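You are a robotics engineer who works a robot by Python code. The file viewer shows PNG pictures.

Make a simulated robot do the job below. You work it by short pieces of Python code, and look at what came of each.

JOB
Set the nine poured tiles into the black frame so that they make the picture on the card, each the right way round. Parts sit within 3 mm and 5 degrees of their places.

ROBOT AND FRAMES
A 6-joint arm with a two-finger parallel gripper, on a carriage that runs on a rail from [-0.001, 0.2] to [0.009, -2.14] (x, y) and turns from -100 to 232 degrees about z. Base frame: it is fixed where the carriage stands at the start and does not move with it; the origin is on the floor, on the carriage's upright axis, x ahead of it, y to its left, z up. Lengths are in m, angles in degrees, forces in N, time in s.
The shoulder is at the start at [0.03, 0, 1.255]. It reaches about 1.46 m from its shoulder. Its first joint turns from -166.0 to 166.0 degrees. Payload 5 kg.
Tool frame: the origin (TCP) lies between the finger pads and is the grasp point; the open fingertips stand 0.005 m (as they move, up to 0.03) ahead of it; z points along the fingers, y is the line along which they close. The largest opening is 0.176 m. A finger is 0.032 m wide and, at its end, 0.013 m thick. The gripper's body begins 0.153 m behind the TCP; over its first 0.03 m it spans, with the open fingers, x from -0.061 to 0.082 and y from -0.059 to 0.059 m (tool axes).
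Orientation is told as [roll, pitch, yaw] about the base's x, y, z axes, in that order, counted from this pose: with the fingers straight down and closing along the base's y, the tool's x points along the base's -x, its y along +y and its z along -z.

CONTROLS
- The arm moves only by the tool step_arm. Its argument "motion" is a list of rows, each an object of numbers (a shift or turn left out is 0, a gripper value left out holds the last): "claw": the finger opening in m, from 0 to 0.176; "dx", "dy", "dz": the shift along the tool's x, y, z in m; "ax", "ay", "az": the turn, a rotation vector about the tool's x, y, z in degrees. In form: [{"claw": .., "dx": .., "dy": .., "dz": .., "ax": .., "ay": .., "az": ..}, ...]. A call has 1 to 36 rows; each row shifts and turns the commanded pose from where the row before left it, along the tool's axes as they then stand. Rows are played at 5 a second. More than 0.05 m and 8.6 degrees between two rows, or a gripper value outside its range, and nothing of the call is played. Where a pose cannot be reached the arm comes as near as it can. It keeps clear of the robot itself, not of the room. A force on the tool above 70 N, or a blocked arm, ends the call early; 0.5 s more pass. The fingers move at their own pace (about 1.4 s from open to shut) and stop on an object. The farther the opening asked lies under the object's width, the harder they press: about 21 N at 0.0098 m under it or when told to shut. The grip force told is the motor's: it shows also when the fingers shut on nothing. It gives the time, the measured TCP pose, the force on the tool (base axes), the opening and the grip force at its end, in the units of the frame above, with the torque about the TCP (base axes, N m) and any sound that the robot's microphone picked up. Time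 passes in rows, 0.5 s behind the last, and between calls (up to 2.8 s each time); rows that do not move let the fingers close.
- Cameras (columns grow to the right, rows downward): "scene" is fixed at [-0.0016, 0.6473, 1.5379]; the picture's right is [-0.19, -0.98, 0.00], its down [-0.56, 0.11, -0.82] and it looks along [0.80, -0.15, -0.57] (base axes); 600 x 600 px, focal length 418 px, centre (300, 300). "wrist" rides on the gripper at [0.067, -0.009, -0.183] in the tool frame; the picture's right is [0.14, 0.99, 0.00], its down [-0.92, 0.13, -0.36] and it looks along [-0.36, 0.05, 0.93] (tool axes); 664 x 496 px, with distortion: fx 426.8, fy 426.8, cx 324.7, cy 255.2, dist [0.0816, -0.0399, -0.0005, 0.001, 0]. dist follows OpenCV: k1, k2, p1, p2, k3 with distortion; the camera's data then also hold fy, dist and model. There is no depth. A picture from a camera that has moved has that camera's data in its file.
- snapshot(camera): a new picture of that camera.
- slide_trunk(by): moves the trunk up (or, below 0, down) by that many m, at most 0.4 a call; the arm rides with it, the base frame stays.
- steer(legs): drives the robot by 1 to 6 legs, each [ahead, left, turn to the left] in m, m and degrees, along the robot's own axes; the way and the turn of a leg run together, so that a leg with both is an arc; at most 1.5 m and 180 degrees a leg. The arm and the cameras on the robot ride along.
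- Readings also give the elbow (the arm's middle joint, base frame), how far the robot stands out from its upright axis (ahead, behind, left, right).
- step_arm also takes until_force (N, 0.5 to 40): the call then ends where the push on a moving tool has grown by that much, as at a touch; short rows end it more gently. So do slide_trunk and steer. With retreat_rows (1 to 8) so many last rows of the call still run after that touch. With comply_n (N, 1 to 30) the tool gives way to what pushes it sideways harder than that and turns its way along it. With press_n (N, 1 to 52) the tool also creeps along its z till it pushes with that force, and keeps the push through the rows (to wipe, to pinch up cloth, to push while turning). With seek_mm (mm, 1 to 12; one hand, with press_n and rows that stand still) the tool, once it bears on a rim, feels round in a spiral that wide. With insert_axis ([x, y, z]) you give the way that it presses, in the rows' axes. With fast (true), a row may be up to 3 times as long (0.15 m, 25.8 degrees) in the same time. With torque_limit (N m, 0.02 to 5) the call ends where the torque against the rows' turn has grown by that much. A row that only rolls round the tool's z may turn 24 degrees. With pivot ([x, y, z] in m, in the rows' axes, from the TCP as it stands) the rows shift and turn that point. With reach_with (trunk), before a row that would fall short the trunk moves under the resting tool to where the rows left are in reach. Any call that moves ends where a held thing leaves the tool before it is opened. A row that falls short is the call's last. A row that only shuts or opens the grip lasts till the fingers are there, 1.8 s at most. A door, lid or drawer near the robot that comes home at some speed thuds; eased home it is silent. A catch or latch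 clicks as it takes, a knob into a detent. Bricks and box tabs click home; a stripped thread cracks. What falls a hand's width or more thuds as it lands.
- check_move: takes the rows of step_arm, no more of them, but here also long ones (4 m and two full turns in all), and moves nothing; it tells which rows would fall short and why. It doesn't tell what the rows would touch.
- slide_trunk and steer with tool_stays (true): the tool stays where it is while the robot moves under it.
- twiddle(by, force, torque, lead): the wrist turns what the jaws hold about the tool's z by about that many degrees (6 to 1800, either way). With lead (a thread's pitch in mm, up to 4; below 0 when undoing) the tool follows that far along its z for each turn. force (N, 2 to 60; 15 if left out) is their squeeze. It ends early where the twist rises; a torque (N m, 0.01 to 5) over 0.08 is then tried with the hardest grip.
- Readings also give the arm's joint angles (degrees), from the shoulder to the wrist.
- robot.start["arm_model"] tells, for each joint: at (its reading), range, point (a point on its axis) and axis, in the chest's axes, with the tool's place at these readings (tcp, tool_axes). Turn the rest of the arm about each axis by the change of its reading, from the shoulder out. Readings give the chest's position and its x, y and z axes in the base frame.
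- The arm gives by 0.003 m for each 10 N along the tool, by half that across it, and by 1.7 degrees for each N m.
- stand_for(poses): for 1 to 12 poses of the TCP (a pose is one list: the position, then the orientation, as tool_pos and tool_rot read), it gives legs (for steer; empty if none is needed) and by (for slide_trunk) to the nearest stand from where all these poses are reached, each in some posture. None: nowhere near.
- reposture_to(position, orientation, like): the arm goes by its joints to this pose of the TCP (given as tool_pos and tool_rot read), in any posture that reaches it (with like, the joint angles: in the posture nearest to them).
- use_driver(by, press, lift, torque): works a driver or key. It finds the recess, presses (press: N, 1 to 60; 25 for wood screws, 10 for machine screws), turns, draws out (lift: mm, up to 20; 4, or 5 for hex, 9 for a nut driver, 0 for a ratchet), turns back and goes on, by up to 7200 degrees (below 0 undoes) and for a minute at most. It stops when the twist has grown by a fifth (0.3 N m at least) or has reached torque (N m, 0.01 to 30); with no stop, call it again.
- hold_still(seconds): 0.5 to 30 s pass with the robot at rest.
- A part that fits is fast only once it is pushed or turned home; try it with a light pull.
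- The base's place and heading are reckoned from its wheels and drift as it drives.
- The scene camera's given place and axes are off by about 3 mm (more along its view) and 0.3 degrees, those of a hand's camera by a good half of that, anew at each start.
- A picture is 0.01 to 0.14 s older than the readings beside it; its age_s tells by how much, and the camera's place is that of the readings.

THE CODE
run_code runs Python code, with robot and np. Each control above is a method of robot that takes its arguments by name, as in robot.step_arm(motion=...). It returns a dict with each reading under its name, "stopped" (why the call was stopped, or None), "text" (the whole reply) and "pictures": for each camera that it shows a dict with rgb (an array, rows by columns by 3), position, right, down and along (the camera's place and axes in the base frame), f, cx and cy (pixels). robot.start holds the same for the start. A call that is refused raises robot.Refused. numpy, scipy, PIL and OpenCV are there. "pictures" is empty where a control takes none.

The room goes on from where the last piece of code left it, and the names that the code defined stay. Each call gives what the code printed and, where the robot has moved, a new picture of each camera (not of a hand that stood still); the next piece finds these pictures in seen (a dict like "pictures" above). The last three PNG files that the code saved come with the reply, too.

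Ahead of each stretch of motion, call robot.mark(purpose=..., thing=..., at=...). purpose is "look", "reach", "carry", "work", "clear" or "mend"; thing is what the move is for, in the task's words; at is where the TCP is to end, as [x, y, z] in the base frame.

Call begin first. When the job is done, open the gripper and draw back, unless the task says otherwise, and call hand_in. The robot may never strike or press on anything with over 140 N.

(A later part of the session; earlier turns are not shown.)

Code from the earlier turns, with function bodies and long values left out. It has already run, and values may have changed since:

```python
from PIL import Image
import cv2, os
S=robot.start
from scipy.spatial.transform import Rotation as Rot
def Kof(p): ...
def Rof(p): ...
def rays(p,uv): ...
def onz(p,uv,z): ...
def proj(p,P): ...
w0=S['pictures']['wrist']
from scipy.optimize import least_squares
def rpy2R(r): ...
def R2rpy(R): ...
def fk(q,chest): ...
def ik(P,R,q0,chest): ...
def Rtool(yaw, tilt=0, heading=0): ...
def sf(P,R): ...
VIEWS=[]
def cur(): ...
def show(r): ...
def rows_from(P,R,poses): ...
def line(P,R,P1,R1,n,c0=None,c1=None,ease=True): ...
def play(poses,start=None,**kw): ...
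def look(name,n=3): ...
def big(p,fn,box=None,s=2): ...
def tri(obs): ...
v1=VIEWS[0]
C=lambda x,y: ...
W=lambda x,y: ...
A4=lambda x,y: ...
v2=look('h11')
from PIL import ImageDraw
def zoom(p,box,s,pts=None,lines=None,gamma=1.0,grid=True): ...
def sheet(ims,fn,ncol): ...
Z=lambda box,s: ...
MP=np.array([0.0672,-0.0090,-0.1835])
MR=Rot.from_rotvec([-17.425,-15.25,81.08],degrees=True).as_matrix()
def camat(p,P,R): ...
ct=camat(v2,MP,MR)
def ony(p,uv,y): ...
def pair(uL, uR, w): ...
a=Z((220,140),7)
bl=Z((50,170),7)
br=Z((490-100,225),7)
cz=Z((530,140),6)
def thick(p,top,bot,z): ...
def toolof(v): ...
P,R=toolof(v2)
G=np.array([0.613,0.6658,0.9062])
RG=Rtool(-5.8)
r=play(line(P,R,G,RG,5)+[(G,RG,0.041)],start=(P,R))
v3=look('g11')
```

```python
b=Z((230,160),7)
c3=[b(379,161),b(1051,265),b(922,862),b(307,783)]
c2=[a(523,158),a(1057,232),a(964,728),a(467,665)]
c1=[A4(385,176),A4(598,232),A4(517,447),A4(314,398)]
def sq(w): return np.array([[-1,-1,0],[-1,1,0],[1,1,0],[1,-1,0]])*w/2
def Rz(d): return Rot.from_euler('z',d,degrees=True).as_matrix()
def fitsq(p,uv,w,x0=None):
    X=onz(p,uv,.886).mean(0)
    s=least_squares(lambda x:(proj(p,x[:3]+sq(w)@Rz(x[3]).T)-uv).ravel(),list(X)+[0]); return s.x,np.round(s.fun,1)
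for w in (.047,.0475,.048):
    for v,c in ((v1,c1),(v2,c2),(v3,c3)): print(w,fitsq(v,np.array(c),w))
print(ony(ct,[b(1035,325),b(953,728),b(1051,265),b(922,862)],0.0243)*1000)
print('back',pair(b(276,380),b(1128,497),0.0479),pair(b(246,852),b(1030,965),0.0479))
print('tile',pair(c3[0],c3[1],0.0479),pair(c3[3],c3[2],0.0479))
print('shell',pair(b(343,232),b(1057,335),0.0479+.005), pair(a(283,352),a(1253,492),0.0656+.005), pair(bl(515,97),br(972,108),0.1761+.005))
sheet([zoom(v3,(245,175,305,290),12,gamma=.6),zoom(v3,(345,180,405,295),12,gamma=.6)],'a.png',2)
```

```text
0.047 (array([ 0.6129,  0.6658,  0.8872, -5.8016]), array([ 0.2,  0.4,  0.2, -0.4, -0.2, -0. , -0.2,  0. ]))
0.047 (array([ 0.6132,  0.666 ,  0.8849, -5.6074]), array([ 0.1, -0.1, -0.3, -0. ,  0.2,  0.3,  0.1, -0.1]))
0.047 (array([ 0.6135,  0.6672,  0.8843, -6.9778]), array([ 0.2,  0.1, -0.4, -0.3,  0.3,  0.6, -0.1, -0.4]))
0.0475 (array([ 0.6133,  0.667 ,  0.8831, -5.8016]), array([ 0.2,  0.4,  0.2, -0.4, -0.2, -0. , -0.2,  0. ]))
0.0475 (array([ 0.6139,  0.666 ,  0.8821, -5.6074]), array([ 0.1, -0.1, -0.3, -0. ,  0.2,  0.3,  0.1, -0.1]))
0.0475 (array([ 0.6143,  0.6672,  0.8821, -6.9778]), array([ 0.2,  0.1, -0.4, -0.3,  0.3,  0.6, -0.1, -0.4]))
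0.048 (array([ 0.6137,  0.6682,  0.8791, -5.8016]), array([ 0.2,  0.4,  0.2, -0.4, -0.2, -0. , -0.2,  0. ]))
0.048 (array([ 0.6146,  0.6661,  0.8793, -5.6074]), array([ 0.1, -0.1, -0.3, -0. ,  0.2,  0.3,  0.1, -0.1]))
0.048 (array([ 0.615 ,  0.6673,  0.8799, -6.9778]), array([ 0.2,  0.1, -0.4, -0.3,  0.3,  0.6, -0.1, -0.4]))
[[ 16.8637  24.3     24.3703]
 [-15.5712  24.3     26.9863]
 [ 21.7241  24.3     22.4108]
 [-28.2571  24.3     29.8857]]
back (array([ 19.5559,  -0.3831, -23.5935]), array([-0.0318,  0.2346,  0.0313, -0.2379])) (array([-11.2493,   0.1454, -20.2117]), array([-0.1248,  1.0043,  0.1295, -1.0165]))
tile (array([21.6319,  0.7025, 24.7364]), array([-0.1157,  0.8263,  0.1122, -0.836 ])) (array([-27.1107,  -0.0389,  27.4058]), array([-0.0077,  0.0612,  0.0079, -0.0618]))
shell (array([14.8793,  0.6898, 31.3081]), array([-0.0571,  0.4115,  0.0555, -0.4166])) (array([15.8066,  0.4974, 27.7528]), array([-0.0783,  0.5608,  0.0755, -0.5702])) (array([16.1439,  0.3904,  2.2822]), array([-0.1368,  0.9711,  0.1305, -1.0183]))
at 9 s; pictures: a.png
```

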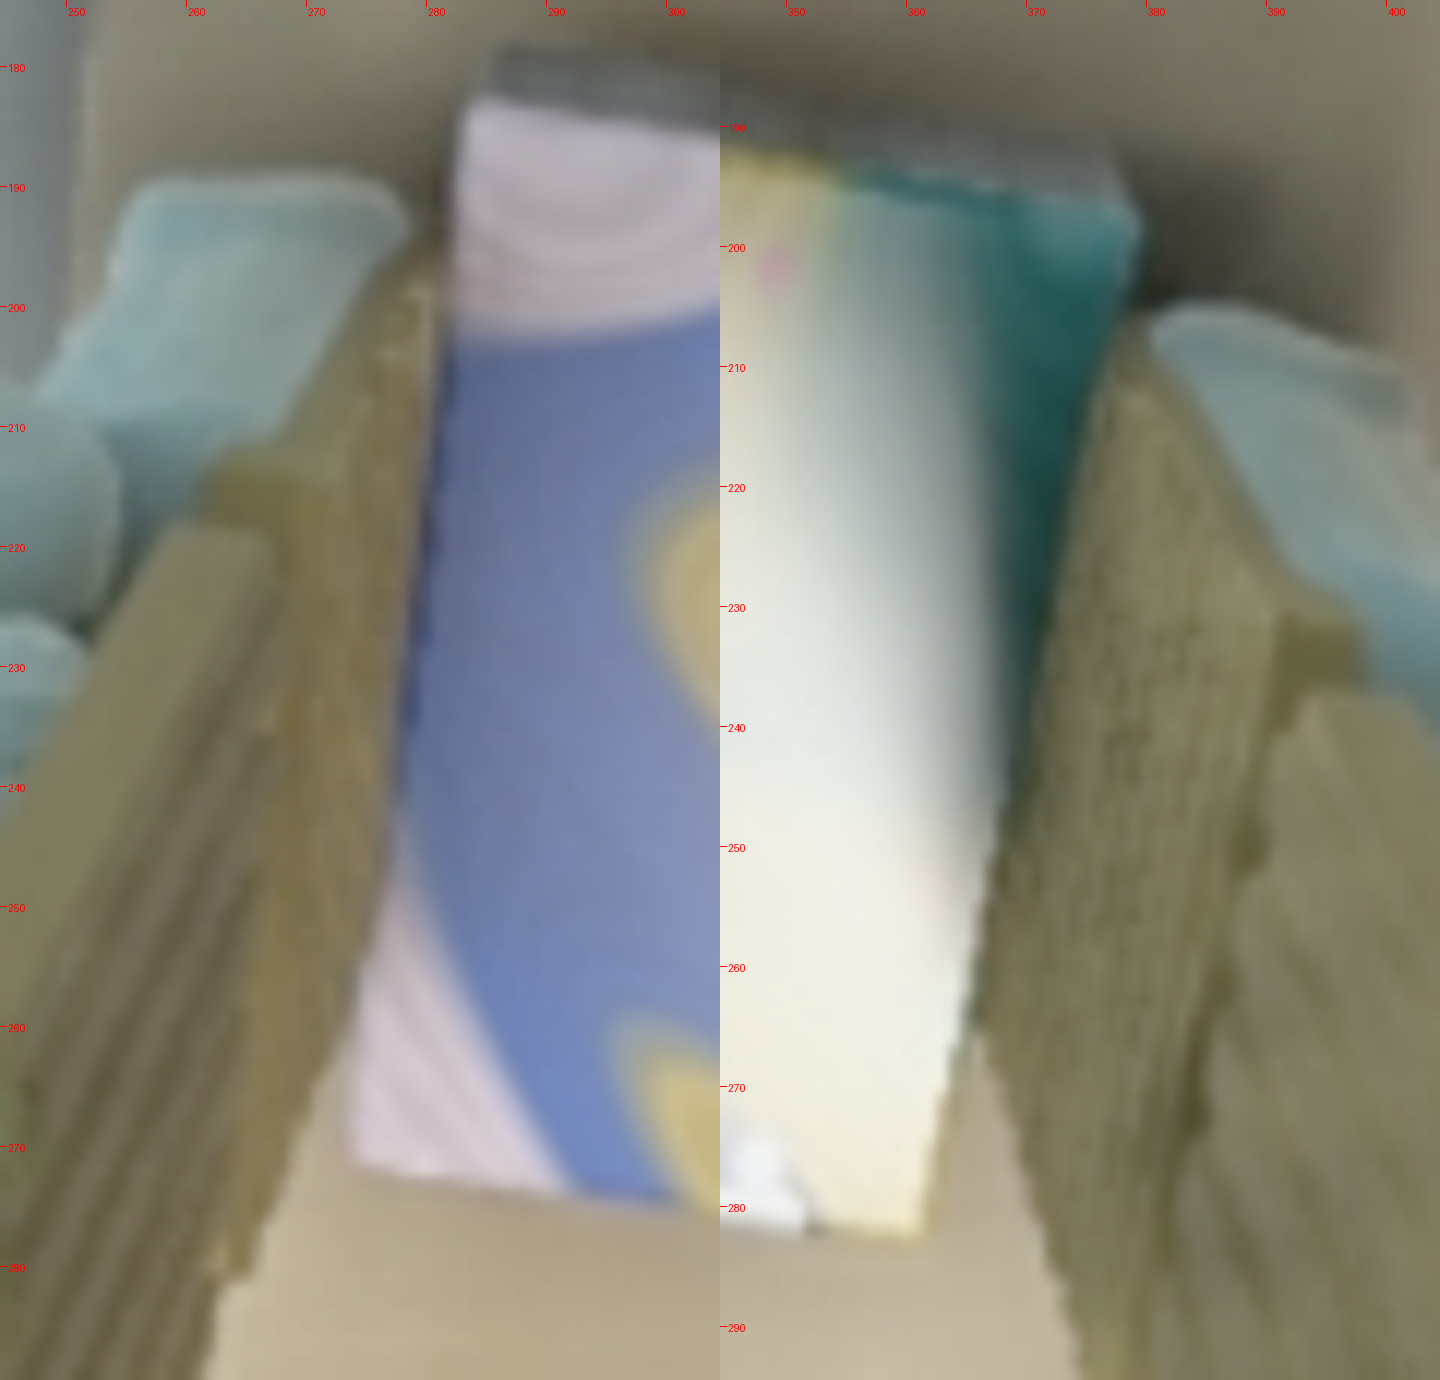

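```python
from scipy.ndimage import map_coordinates, gaussian_filter
import copy
POLY={66:[[(530,378),(520,520),(490,565),(425,690),(385,700),(360,725),(265,965),(265,992),(0,992),(0,915),(230,595),(228,505),(290,478),(352,470),(352,415),(400,398),(455,400),(475,373)],[(790,417),(765,535),(795,600),(850,742),(892,760),(915,790),(975,992),(1262,992),(1065,690),(1087,620),(1040,575),(955,560),(960,500),(920,468),(862,462),(840,425)]],
48:[[(560,380),(562,400),(550,505),(525,565),(480,692),(440,700),(415,730),(300,972),(300,992),(0,992),(0,955),(298,600),(296,520),(340,490),(402,480),(402,420),(450,405),(497,405),(512,378)],[(757,410),(733,530),(758,598),(795,735),(840,750),(862,785),(935,992),(1218,992),(1003,680),(1023,610),(990,570),(905,555),(915,495),(880,465),(820,455),(803,418)]],
176:[[(262,360),(265,505),(160,585),(0,705),(0,385),(190,358)],[(1045,476),(1005,600),(1100,700),(1115,725),(1283,905),(1328,915),(1328,580),(1270,545),(1185,545),(1115,488)]]}
def maskof(v):
    m=np.zeros((496,664),np.uint8); o=v['opening']*1000
    ks=[176] if o>120 else [48] if o<50 else [66] if o>63 else [48,66]
    for k in ks:
        for pl in POLY[k]: cv2.fillPoly(m,[(np.array(pl)/2).round().astype(np.int32)],1)
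    cv2.fillPoly(m,[np.array([(0,476),(140,481),(360,496),(0,496)],np.int32)],1)
    if v.get('held') is not None:
        Hp,HR=v['held']; Q=np.r_[sq(.05),sq(.05)-[0,0,.013]]@HR.T+Hp
        cv2.fillConvexPoly(m,cv2.convexHull(proj(ct,Q).round().astype(np.int32)),1)
    m=cv2.dilate(m,np.ones((9,9),np.uint8)); m[:4]=1;m[-4:]=1;m[:,:4]=1;m[:,-4:]=1
    return m
# parameters: name -> [value, prior mean, prior sigma]
PAR={}
def setp(n,v,s,m=None): v=np.atleast_1d(np.array(v,float)); PAR[n]=[v.copy(),v.copy() if m is None else np.array(m,float),np.ones(len(v))*s]
def X0(): return {k:p[0] for k,p in PAR.items()}
setp('mount',np.zeros(6),np.array([.0017]*3+[.17]*3)); setp('w',.0474,.002); setp('zb',.883,.01); setp('zp',.883,.01)
setp('frame',[0.975,0.772,-2.3,.064,.052,.876,.003],np.array([.03,.03,3,.003,.003,.01,.0015])); setp('pp',[0,0],.5); setp('bias',[0,0],.2)
def camv(v,X):
    d=X['v_'+v['name']]; m=X['mount']; Rc=v['R']; Rt=Rc@MR.T
    P=v['position']+d[:3]+Rt@m[:3]
    R=Rot.from_rotvec(np.radians(d[3:]+Rt@m[3:])).as_matrix()@Rc
    q=camat(v,P,R); q['cx']=v['cx']+X['pp'][0]; q['cy']=v['cy']+X['pp'][1]; return q
def toolv(v,X=None):
    X=X or X0(); d=X['v_'+v['name']]; Rt=Rot.from_rotvec(np.radians(d[3:])).as_matrix()@v['R']@MR.T
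    return v['position']+d[:3]-Rt@MP,Rt
def camtool(X=None):
    X=X or X0(); m=X['mount']; q=camat(v2,MP+m[:3],Rot.from_rotvec(np.radians(m[3:])).as_matrix()@MR); q['cx']+=X['pp'][0]; q['cy']+=X['pp'][1]; return q
def pocket(k,X=None):
    f=(X or X0())['frame']; r_,c_=int(k[0]),int(k[1])
    return np.r_[f[:2],f[5]]+Rz(f[2])@np.array([(c_-1)*f[3],(1-r_)*f[3],0])
def corners(o,X):
    if o[0]=='K': f=X['frame']; return pocket(o[1:],X)+sq(f[4])@Rz(f[2]).T
    t=X[o]; z=X['zb'][0] if o[0]=='T' else X['zp'][0]
    return np.r_[t[:2],z+t[3]]+sq(X['w'][0])@Rz(t[2]).T
def edgepts(o,X,e,t,low):
    c=corners(o,X); Q=c[e]+(c[(e+1)%4]-c[e])*t[:,None]
    if o[0]=='K': Q[:,2]-=low*X['frame'][6]
    return Q
def findedge(img,u,n,rng,tang,sign=0):
    s=np.arange(-rng-1,rng+1.01,.25)
    prof=0
    for k in (-1,0,1):
        G=u[:,None,:]+n[:,None,:]*s[None,:,None]+k*tang[:,None,:]
        prof=prof+np.stack([map_coordinates(img[...,ch],[G[...,1],G[...,0]],order=1,mode='nearest') for ch in range(3)],-1)/3
    d=prof[:,4:]-prof[:,:-4]; ss=s[2:-2]
    g=np.linalg.norm(d,axis=-1) if sign==0 else np.maximum(sign*d.sum(-1)/1.73,0)
    i=np.argmax(g*np.exp(-.5*(ss/(rng*1.2))**2),1); pk_=g[np.arange(len(u)),i]
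    wgt=np.maximum(g-.5*pk_[:,None],0)*(np.abs(ss[None]-ss[i][:,None])<=1.25)
    off=(wgt*ss).sum(1)/np.maximum(wgt.sum(1),1e-9)
    return u+n*off[:,None],(pk_>12)&(i>0)&(i<len(ss)-1)
def detect(v,rng):
    X=X0(); cam=camv(v,X); m0=maskof(v); img=gaussian_filter(v['rgb'].astype(float),(.5,.5,0)); obs=[]
    mk=m0.copy()
    for o in v['objs']:
        if o[0]=='P':
            c=corners(o,X); mm=np.zeros_like(m0); cv2.fillConvexPoly(mm,cv2.convexHull(np.clip(proj(cam,np.r_[c,c-[0,0,.01]]),-3000,3000).round().astype(np.int32)),1); mk|=cv2.dilate(mm,np.ones((7,7),np.uint8))
    for o in v['objs']:
        c=corners(o,X); E=[];T=[];L=[];U=[];N=[]
        Qc=(c-cam['position'])@Rof(cam)
        if (Qc[:,2]<.05).any() or (np.abs(Qc[:,:2]/Qc[:,2:]).max()>1.15): continue
        pc=proj(cam,c)
        for e in range(4):
            ln=np.linalg.norm(pc[e]-pc[(e+1)%4]); t=np.linspace(.1,.9,int(np.clip(ln/5,4,12)))
            mid=(c[e]+c[(e+1)%4])/2; outw=mid-c.mean(0)
            low=float(o[0]=='K' and outw@(mid-cam['position'])>0)
            ee=np.full(len(t),e); u=proj(cam,edgepts(o,X,ee,t,low))
            tg=(pc[(e+1)%4]-pc[e])/ln; n=np.array([tg[1],-tg[0]]); n*=np.sign(n@(u.mean(0)-pc.mean(0)))
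            ok=(u[:,0]>0)&(u[:,0]<663)&(u[:,1]>0)&(u[:,1]<495)
            ui=np.clip(u.round().astype(int),0,[663,495]); ok&=(mk if o[0]=='K' else m0)[ui[:,1],ui[:,0]]==0
            if not ok.any(): continue
            nn=np.tile(n,(len(t),1)); uu,g=findedge(img,u,nn,rng,np.tile(tg,(len(t),1)),-1 if o[0]=='K' else 0); ok&=g
            E+=list(ee[ok]);T+=list(t[ok]);L+=[low]*ok.sum();U+=list(uu[ok]);N+=list(nn[ok])
        if len(E)>=3: obs.append((o,np.array(E),np.array(T),np.array(L),np.array(U),np.array(N)))
    v['obs']=obs
def resv(v,X):
    if not v['obs']: return np.zeros(0)
    cam=camv(v,X)
    Q=np.concatenate([edgepts(o,X,E,T,L) for o,E,T,L,U,N in v['obs']]); U=np.concatenate([x[4] for x in v['obs']]); N=np.concatenate([x[5] for x in v['obs']])
    B=np.concatenate([np.full(len(x[1]),X['bias'][int(x[0][0]=='K')]) for x in v['obs']])
    return ((proj(cam,Q)-U)*N).sum(1)+B
def solve(views,free=None,iters=4,sig=.5,c=.5):
    names=free or [k for k in PAR if not k.startswith('v_')]+['v_'+v['name'] for v in views]
    idx={};n=0
    for k in names: idx[k]=n; n+=len(PAR[k][0])
    sg=np.concatenate([PAR[k][2] for k in names])
    for it in range(iters):
        X=X0(); H=np.eye(n); g=np.concatenate([(PAR[k][0]-PAR[k][1])/PAR[k][2] for k in names])
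        for v in views:
            r0=resv(v,X)
            if not len(r0): continue
            dep=[k for k in ['mount','w','zb','zp','frame','pp','bias','v_'+v['name']]+[x[0] for x in v['obs']] if k in idx]
            cols=[];J=[]
            for k in dep:
                for j in range(len(X[k])):
                    Y=dict(X); Y[k]=X[k].copy(); Y[k][j]+=PAR[k][2][j]*1e-4; J.append((resv(v,Y)-r0)/1e-4); cols.append(idx[k]+j)
            if not cols: continue
            J=np.array(J).T; w_=1/(1+(r0/c)**2)/sig**2
            H[np.ix_(cols,cols)]+=J.T@(J*w_[:,None]); g[cols]+=J.T@(w_*r0)
        dx=-np.linalg.solve(H,g)*sg
        for k in names: PAR[k][0]=PAR[k][0]+dx[idx[k]:idx[k]+len(PAR[k][0])]
    sd=np.sqrt(np.diag(np.linalg.inv(H)))*sg
    return {k:sd[idx[k]:idx[k]+len(PAR[k][0])] for k in names}
def addview(v,objs,held=None):
    v['R']=Rof(v); v['objs']=list(objs); v['held']=held; setp('v_'+v['name'],np.zeros(6),np.array([.0006]*3+[.08]*3))
def overlay(v,fn,box=(0,0,664,496),s=2):
    X=X0(); cam=camv(v,X); L=[]
    for o in v['objs']:
        c=corners(o,X); Qc=(c-cam['position'])@Rof(cam)
        if (Qc[:,2]<.05).any() or (np.abs(Qc[:,:2]/Qc[:,2:]).max()>1.15): continue
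        L.append(proj(cam,c[[0,1,2,3,0]]))
    zoom(v,box,s,pts=np.concatenate([x[4] for x in v['obs']]) if v.get('obs') else None,lines=L,grid=False).save(fn)
def init_tile(k,v,uvs):
    c=onz(v,uvs,.883); ctr=(c[0]+c[2])/2; d=c[1]-c[0]; y=(np.degrees(np.arctan2(d[1],d[0]))+45)%90-45
    setp('T'+k,[ctr[0],ctr[1],y,0],np.array([.01,.01,10,.0001]))
init_tile('11',v2,c2[:3]); init_tile('20',v2,[W(568,545),W(704,570),W(676,685)]); init_tile('22',v2,[W(538,734),W(667,742),W(656,845)])
init_tile('02',v1,[A4(728,269),A4(944,309),A4(858,523)]); init_tile('21',v1,[A4(796,641),A4(603,597),A4(528,779)]); init_tile('00',v2,[W(754,755),W(877,776),W(848,874)])
init_tile('12',v2,[cz(272,214),cz(776,169),cz(690,616)]); init_tile('10',v2,[cz(121,974),cz(566,818),cz(650,1162)])
q=onz(v1,[A4(655,1184),A4(797,1260)],.883); d=q[1]-q[0]; nrm=np.array([-d[1],d[0],0]); ctr=q.mean(0)+nrm/2
setp('T01',[ctr[0],ctr[1],(np.degrees(np.arctan2(d[1],d[0]))+45)%90-45,0],np.array([.01,.01,10,.0001]))
KEYS=[f'{r_}{c_}' for r_ in range(3) for c_ in range(3)]
B5=Z((340,340),5); print(onz(v1,[B5(628,622),B5(436,368),B5(982,460)],.874))
PAR['frame'][0][:2]=onz(v1,[B5(628,622)],.8745)[0,:2]
allo=['T'+k for k in KEYS]+['K'+k for k in KEYS]
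addview(v1,allo); addview(v2,allo); addview(v3,[o for o in allo if o!='T11'])
for rng in (4,3,2,1.5):
    for v in VIEWS: detect(v,rng)
    sd=solve(VIEWS,c=rng/4)
for k in PAR: print(k,PAR[k][0],sd[k])
for v in VIEWS: r_=resv(v,X0()); print(v['name'],len(r_),np.median(np.abs(r_)))
overlay(v1,'a.png',(330,60,664,496),3); overlay(v2,'b.png',(230,130,664,496),3); overlay(v3,'c.png',(230,130,664,496),3)
```

```text
[[0.973  0.7731 0.874 ]
 [0.9069 0.7124 0.874 ]
 [0.913  0.8402 0.874 ]]
mount [ 0.0005 -0.0001 -0.0001  0.0569 -0.1967 -0.0174] [0.0015 0.0015 0.0017 0.0712 0.0762 0.1558]
w [0.0473] [0.0002]
zb [0.8833] [0.002]
zp [0.883] [0.01]
frame [ 0.9781  0.7743 -2.4574  0.0642  0.0498  0.8735  0.0022] [0.0082 0.0049 0.1776 0.0013 0.0011 0.0079 0.0005]
pp [ 0.0091 -0.1005] [0.4844 0.476 ]
bias [-0.0199 -0.0111] [0.0991 0.1899]
T11 [ 0.6144  0.6661 -5.7963  0.    ] [0.0015 0.0015 0.2816 0.0001]
T20 [ 0.69    0.6588 -8.4505 -0.    ] [0.0016 0.0016 0.2479 0.0001]
T22 [ 0.7651  0.6515 -2.7282 -0.    ] [0.0017 0.0016 0.2682 0.0001]
T02 [ 0.6224  0.7448 -2.6651  0.    ] [0.0016 0.0016 0.241  0.0001]
T21 [ 0.6979  0.7371 -5.9294 -0.    ] [0.0016 0.0016 0.3994 0.0001]
T00 [ 0.773   0.7297 -8.6593  0.    ] [0.0017 0.0016 0.2841 0.0001]
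T12 [ 0.6111  0.8431  7.6985 -0.    ] [0.0016 0.0017 0.2651 0.0001]
T10 [ 0.6873  0.8534 27.1381 -0.    ] [0.0016 0.0018 0.2596 0.0001]
T01 [  0.8131   0.8037 -21.9079  -0.    ] [0.0018 0.0018 0.6385 0.0001]
v_in1 [ 0.     -0.0003 -0.0003 -0.0065 -0.0153  0.0294] [0.0005 0.0005 0.0005 0.0575 0.0591 0.0514]
v_h11 [ 0.0002  0.0011  0.0001 -0.0381  0.0089 -0.0275] [0.0004 0.0004 0.0004 0.0559 0.0568 0.0504]
v_g11 [-0.0002 -0.0007  0.0002  0.029  -0.0368  0.0016] [0.0004 0.0004 0.0005 0.057  0.0612 0.0528]
in1 476 0.08545240334228185
h11 327 0.15334409790379275
g11 188 0.1331854056144312
at 9 s; pictures: a.png, b.png, c.png
```

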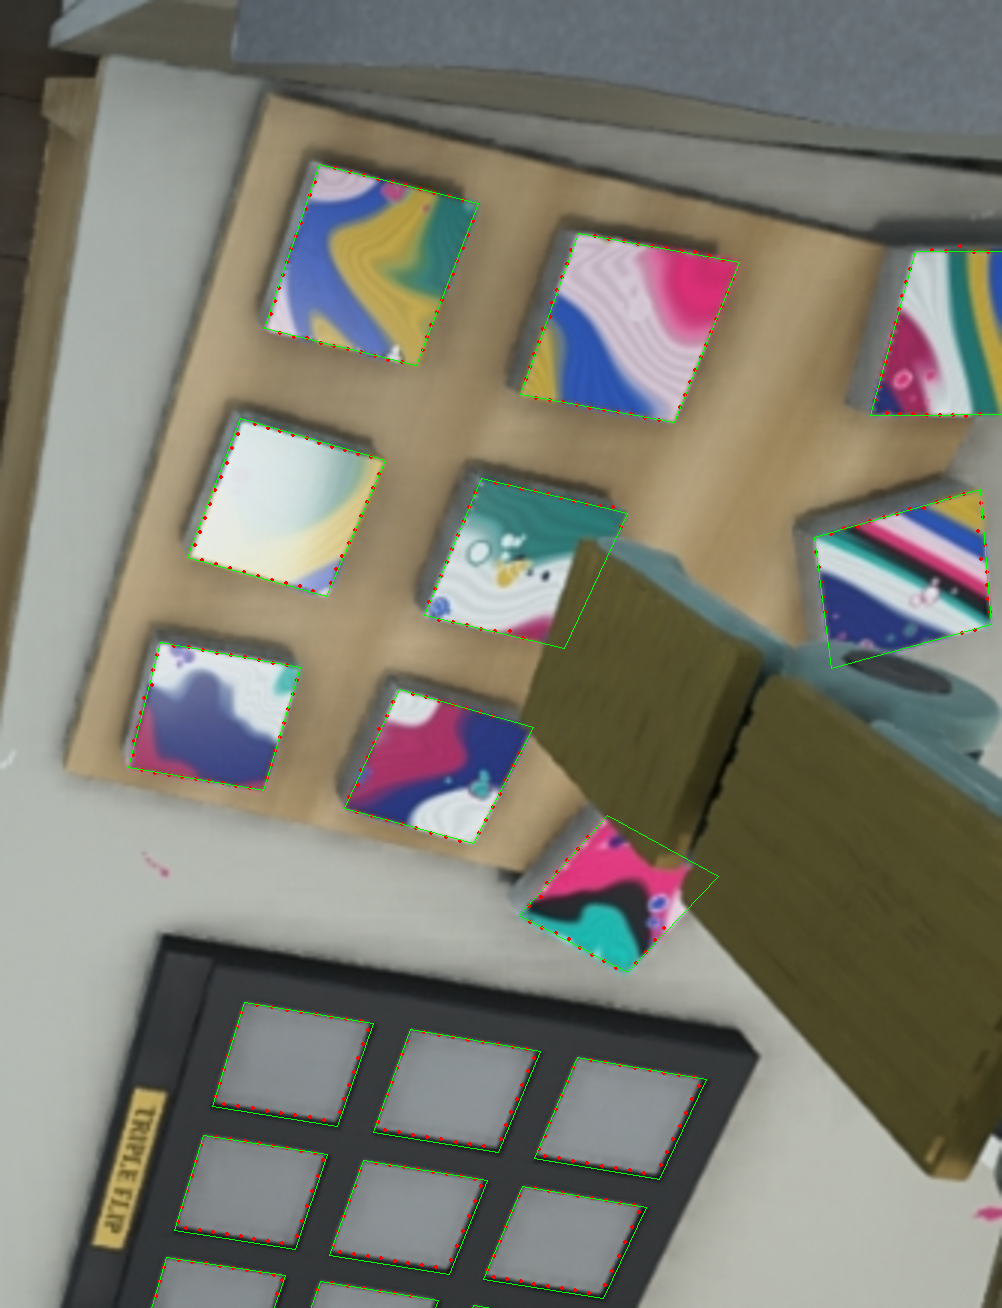

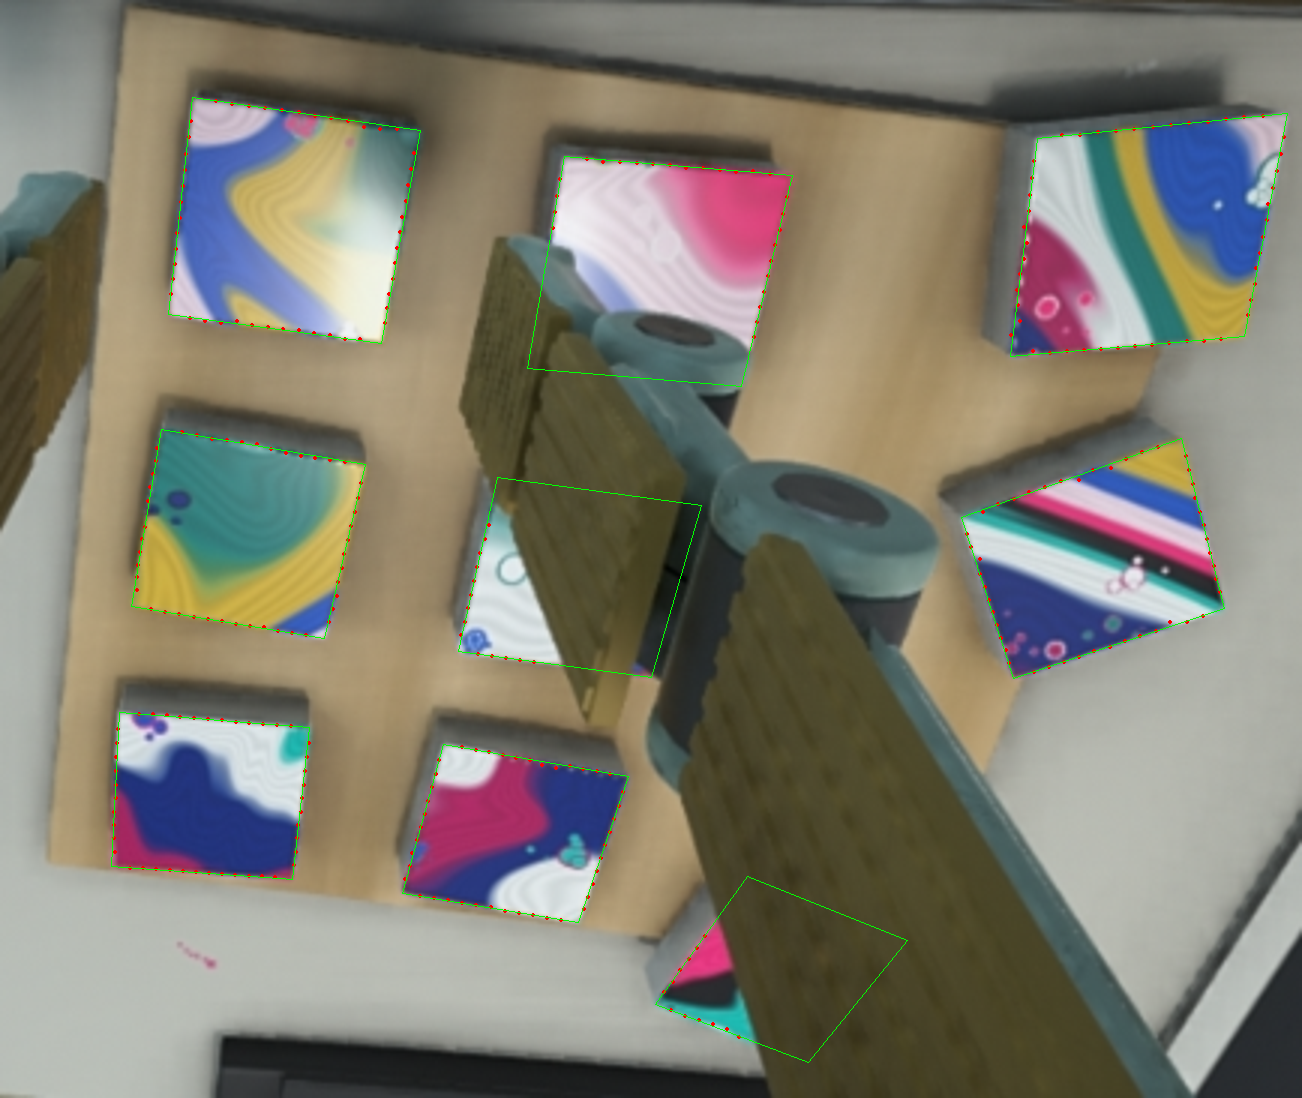

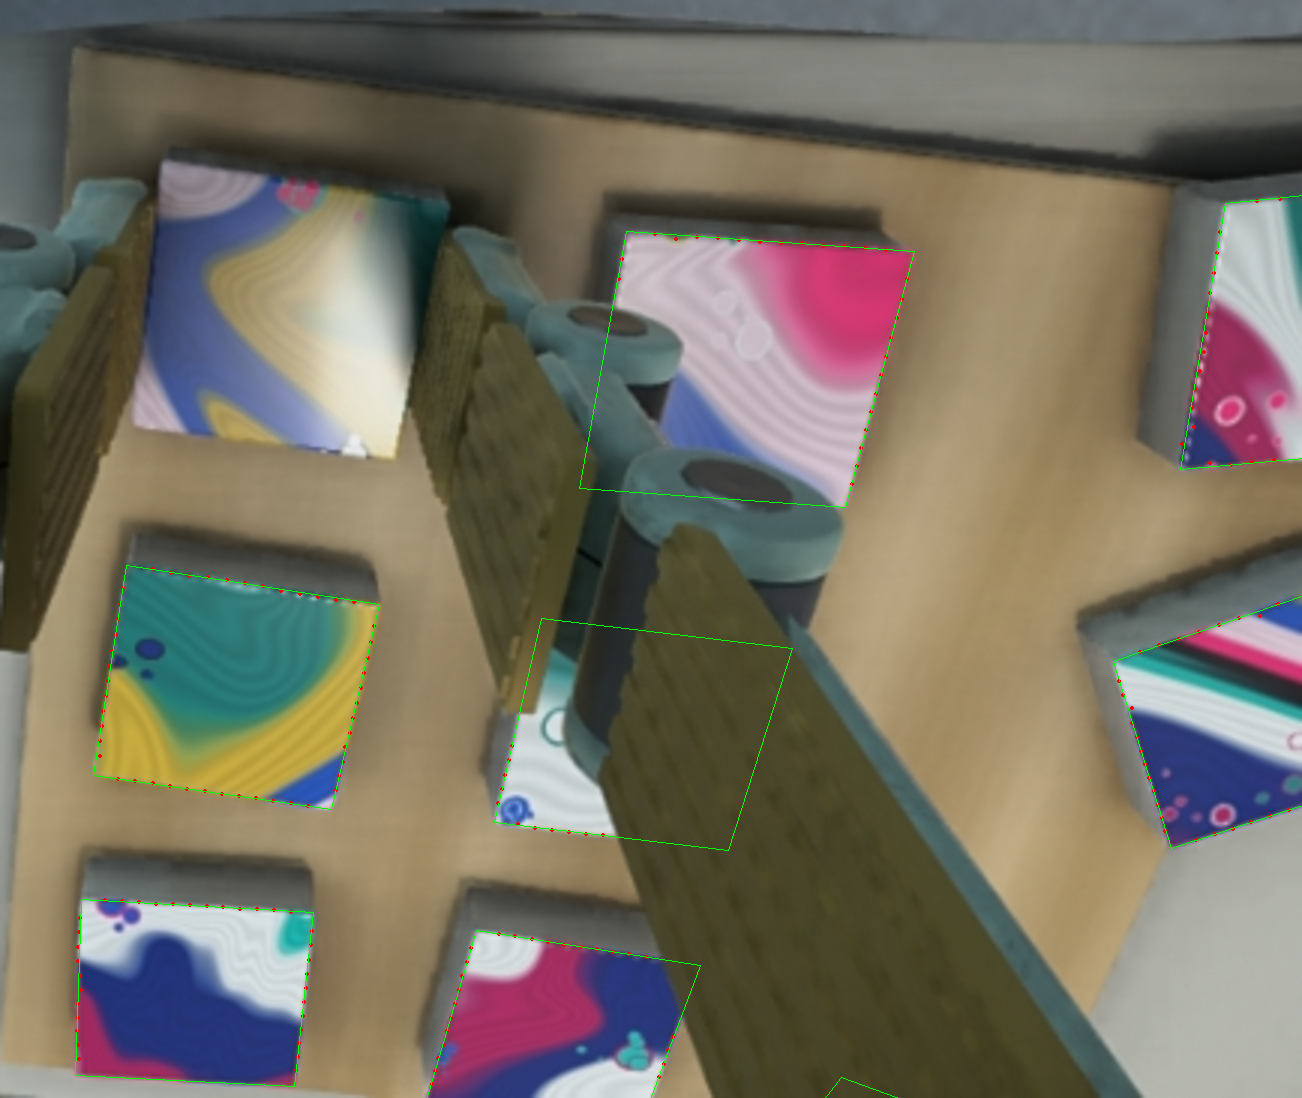

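```python
def Rt(yaw,lean=0): return Rtool(yaw,lean,yaw)
def yl(R,near):
    y=np.degrees(np.arctan2(-R[0,1],R[1,1])); y=near+(y-near+180)%360-180
    z=Rz(-y)@R[:,2]; return y,np.degrees(np.arctan2(z[0],-z[2]))
def sm(t): t=np.clip(t,0,1); return t*t*(3-2*t)
def trap(t,a):
    t=float(np.clip(t,0,1)); v=1/(1-a)
    return v*t*t/(2*a) if t<a else 1-v*(1-t)**2/(2*a) if t>1-a else v*(t-a/2)
def transfer(P,R,y0near,P1,y1,l1,ztop,c0=None,c1=None,up=(0.006,0.02)):
    y0,l0=yl(R,y0near); E=Rot.from_matrix(R@Rt(y0,l0).T).as_rotvec(); P1=np.array(P1,float)
    for n in range(5,35):
        out=[(P+[0,0,u],R,c0) for u in up]; z0=P[2]+up[-1]
        for i in range(1,n+1):
            t=i/n; s=trap(t,.3); sr=trap(t,min(.3,1.5/n))
            p=P+(P1-P)*s; k=min(.5,3.5/n)
            p[2]=z0+(ztop-z0)*np.sin(np.pi/2*min(t/k,1))+(P1[2]-ztop)*sm((t-(1-k))/k)
            out.append((p,Rot.from_rotvec(E*(1-sr)).as_matrix()@Rt(y0+(y1-y0)*sr,l0+(l1-l0)*sr),c1 if (c1 is not None and i>1) else c0))
        rw=rows_from(P,R,out)
        if max(np.linalg.norm([x['dx'],x['dy'],x['dz']]) for x in rw)<.045 and max(np.linalg.norm([x['ax'],x['ay'],x['az']]) for x in rw)<8.5: return out
def chk(poses,start): 
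    t=robot.check_move(motion=rows_from(*start,poses))['text']; print(len(poses),t); return t.startswith('every row')
def reach(P,R): return np.linalg.norm(P-R[:,2]*0.333-[0.029,0.194,1.255])
st=toolv(v3); K=pocket('11'); H=np.array([K[0]+.001,K[1],0.932])
poses=transfer(*st,0,H,178.3,0,0.955)
print(reach(H,poses[-1][1]))
if chk(poses,st):
    robot.mark(purpose='carry',thing='centre tile (gold, blue, green)',at=[float(H[0]),float(H[1]),0.906])
    r=play(poses,start=st)
    v4=look('c11'); big(v4,'a.png')
```

```text
1.1133446181626248
26 every row is in reach
t 14.5 pos [0.9787, 0.7755, 0.9301] rot [-0.1, -0.1, 178.0] F [0.9, 1.1, -0.3] tq [0.02, 0.08, -0.01] open 0.0479 grip 13.3 q [-31.4, 79.2, 0.0, 24.5, 0.1, 76.3, -146.5] stop None {}
  err mm [-0.3964  1.1957 -1.9   ] deg [ 0.1032  0.0967 -0.3001]
at 14 s; pictures: scene, wrist, a.png
```

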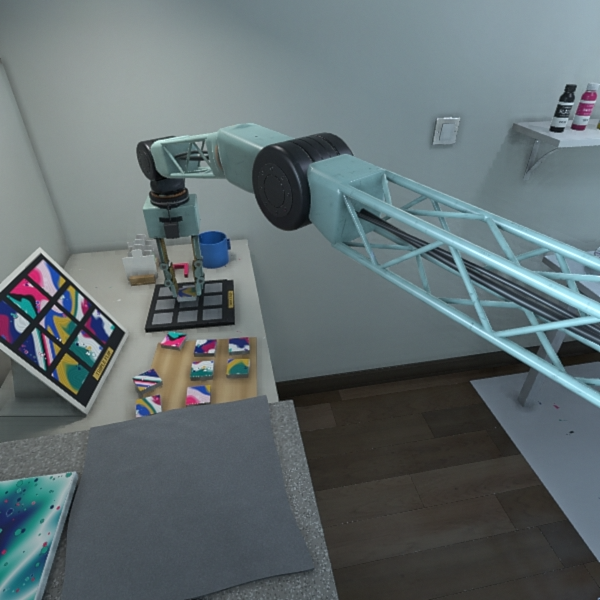

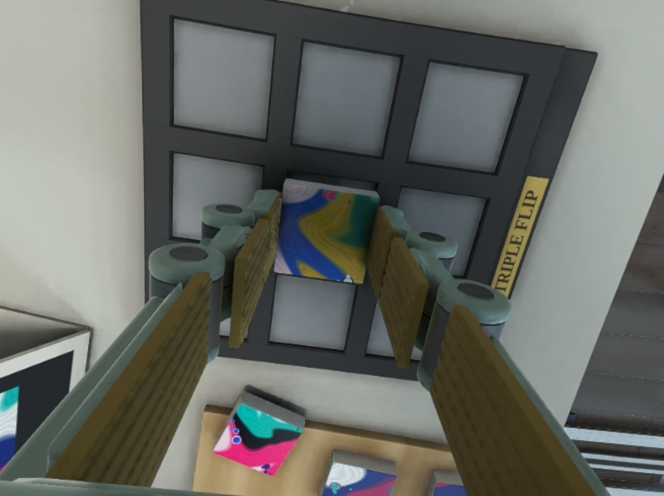

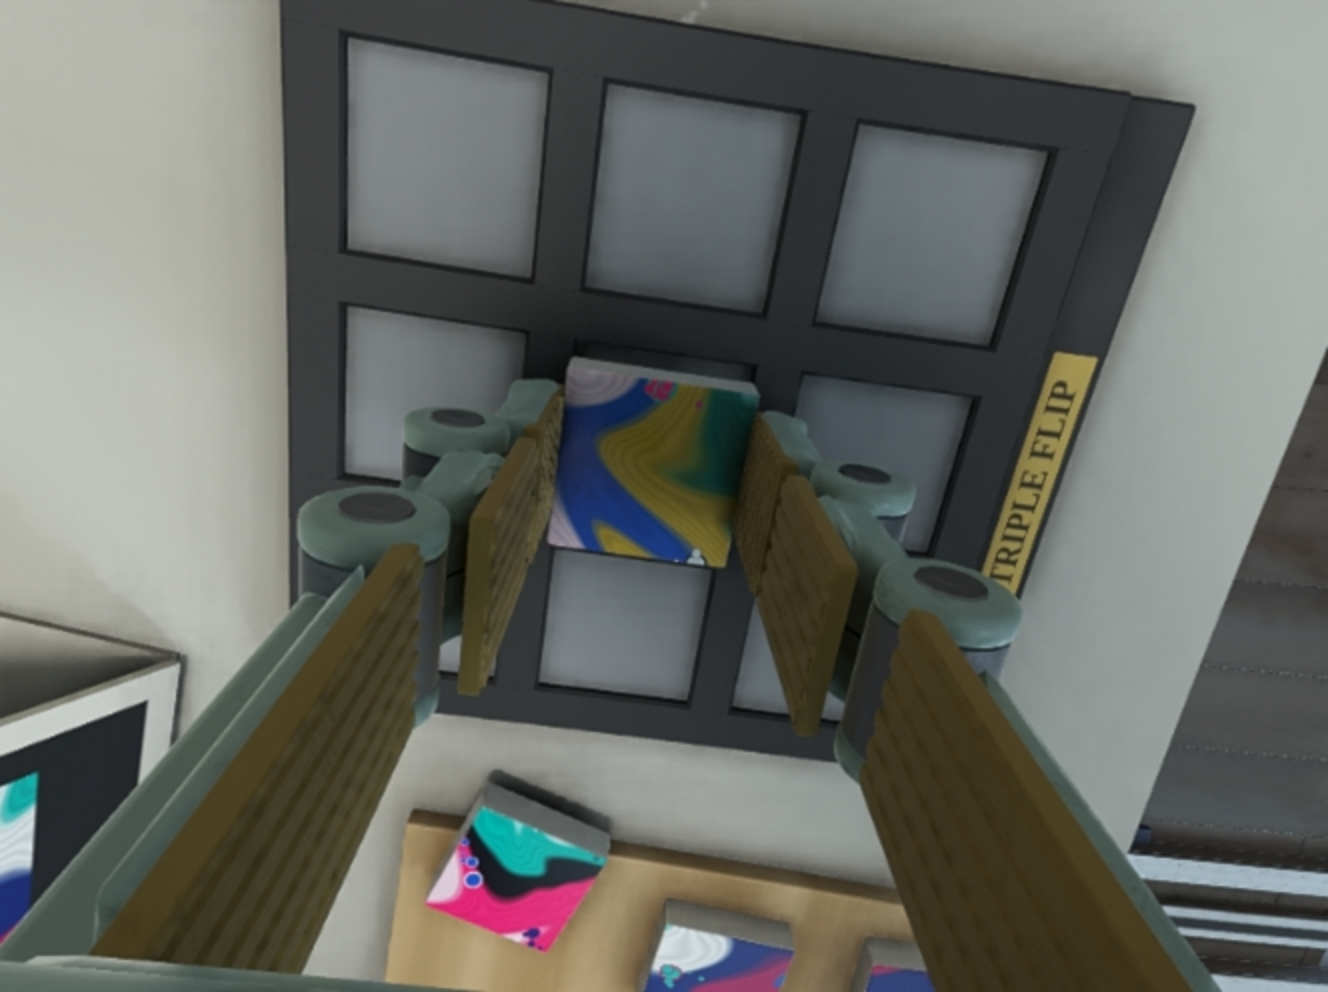

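```python
zoom(v4,(150,5,420,200),5,gamma=.5).save('a.png')
sheet([zoom(v3,(262,165,392,295),6,gamma=.7),zoom(v4,(262,165,392,295),6,gamma=.6)],'b.png',2)
zoom(v4,(230,160,420,320),7,gamma=0.6).save('c.png')
```

```text
at 14 s; pictures: a.png, b.png, c.png
```

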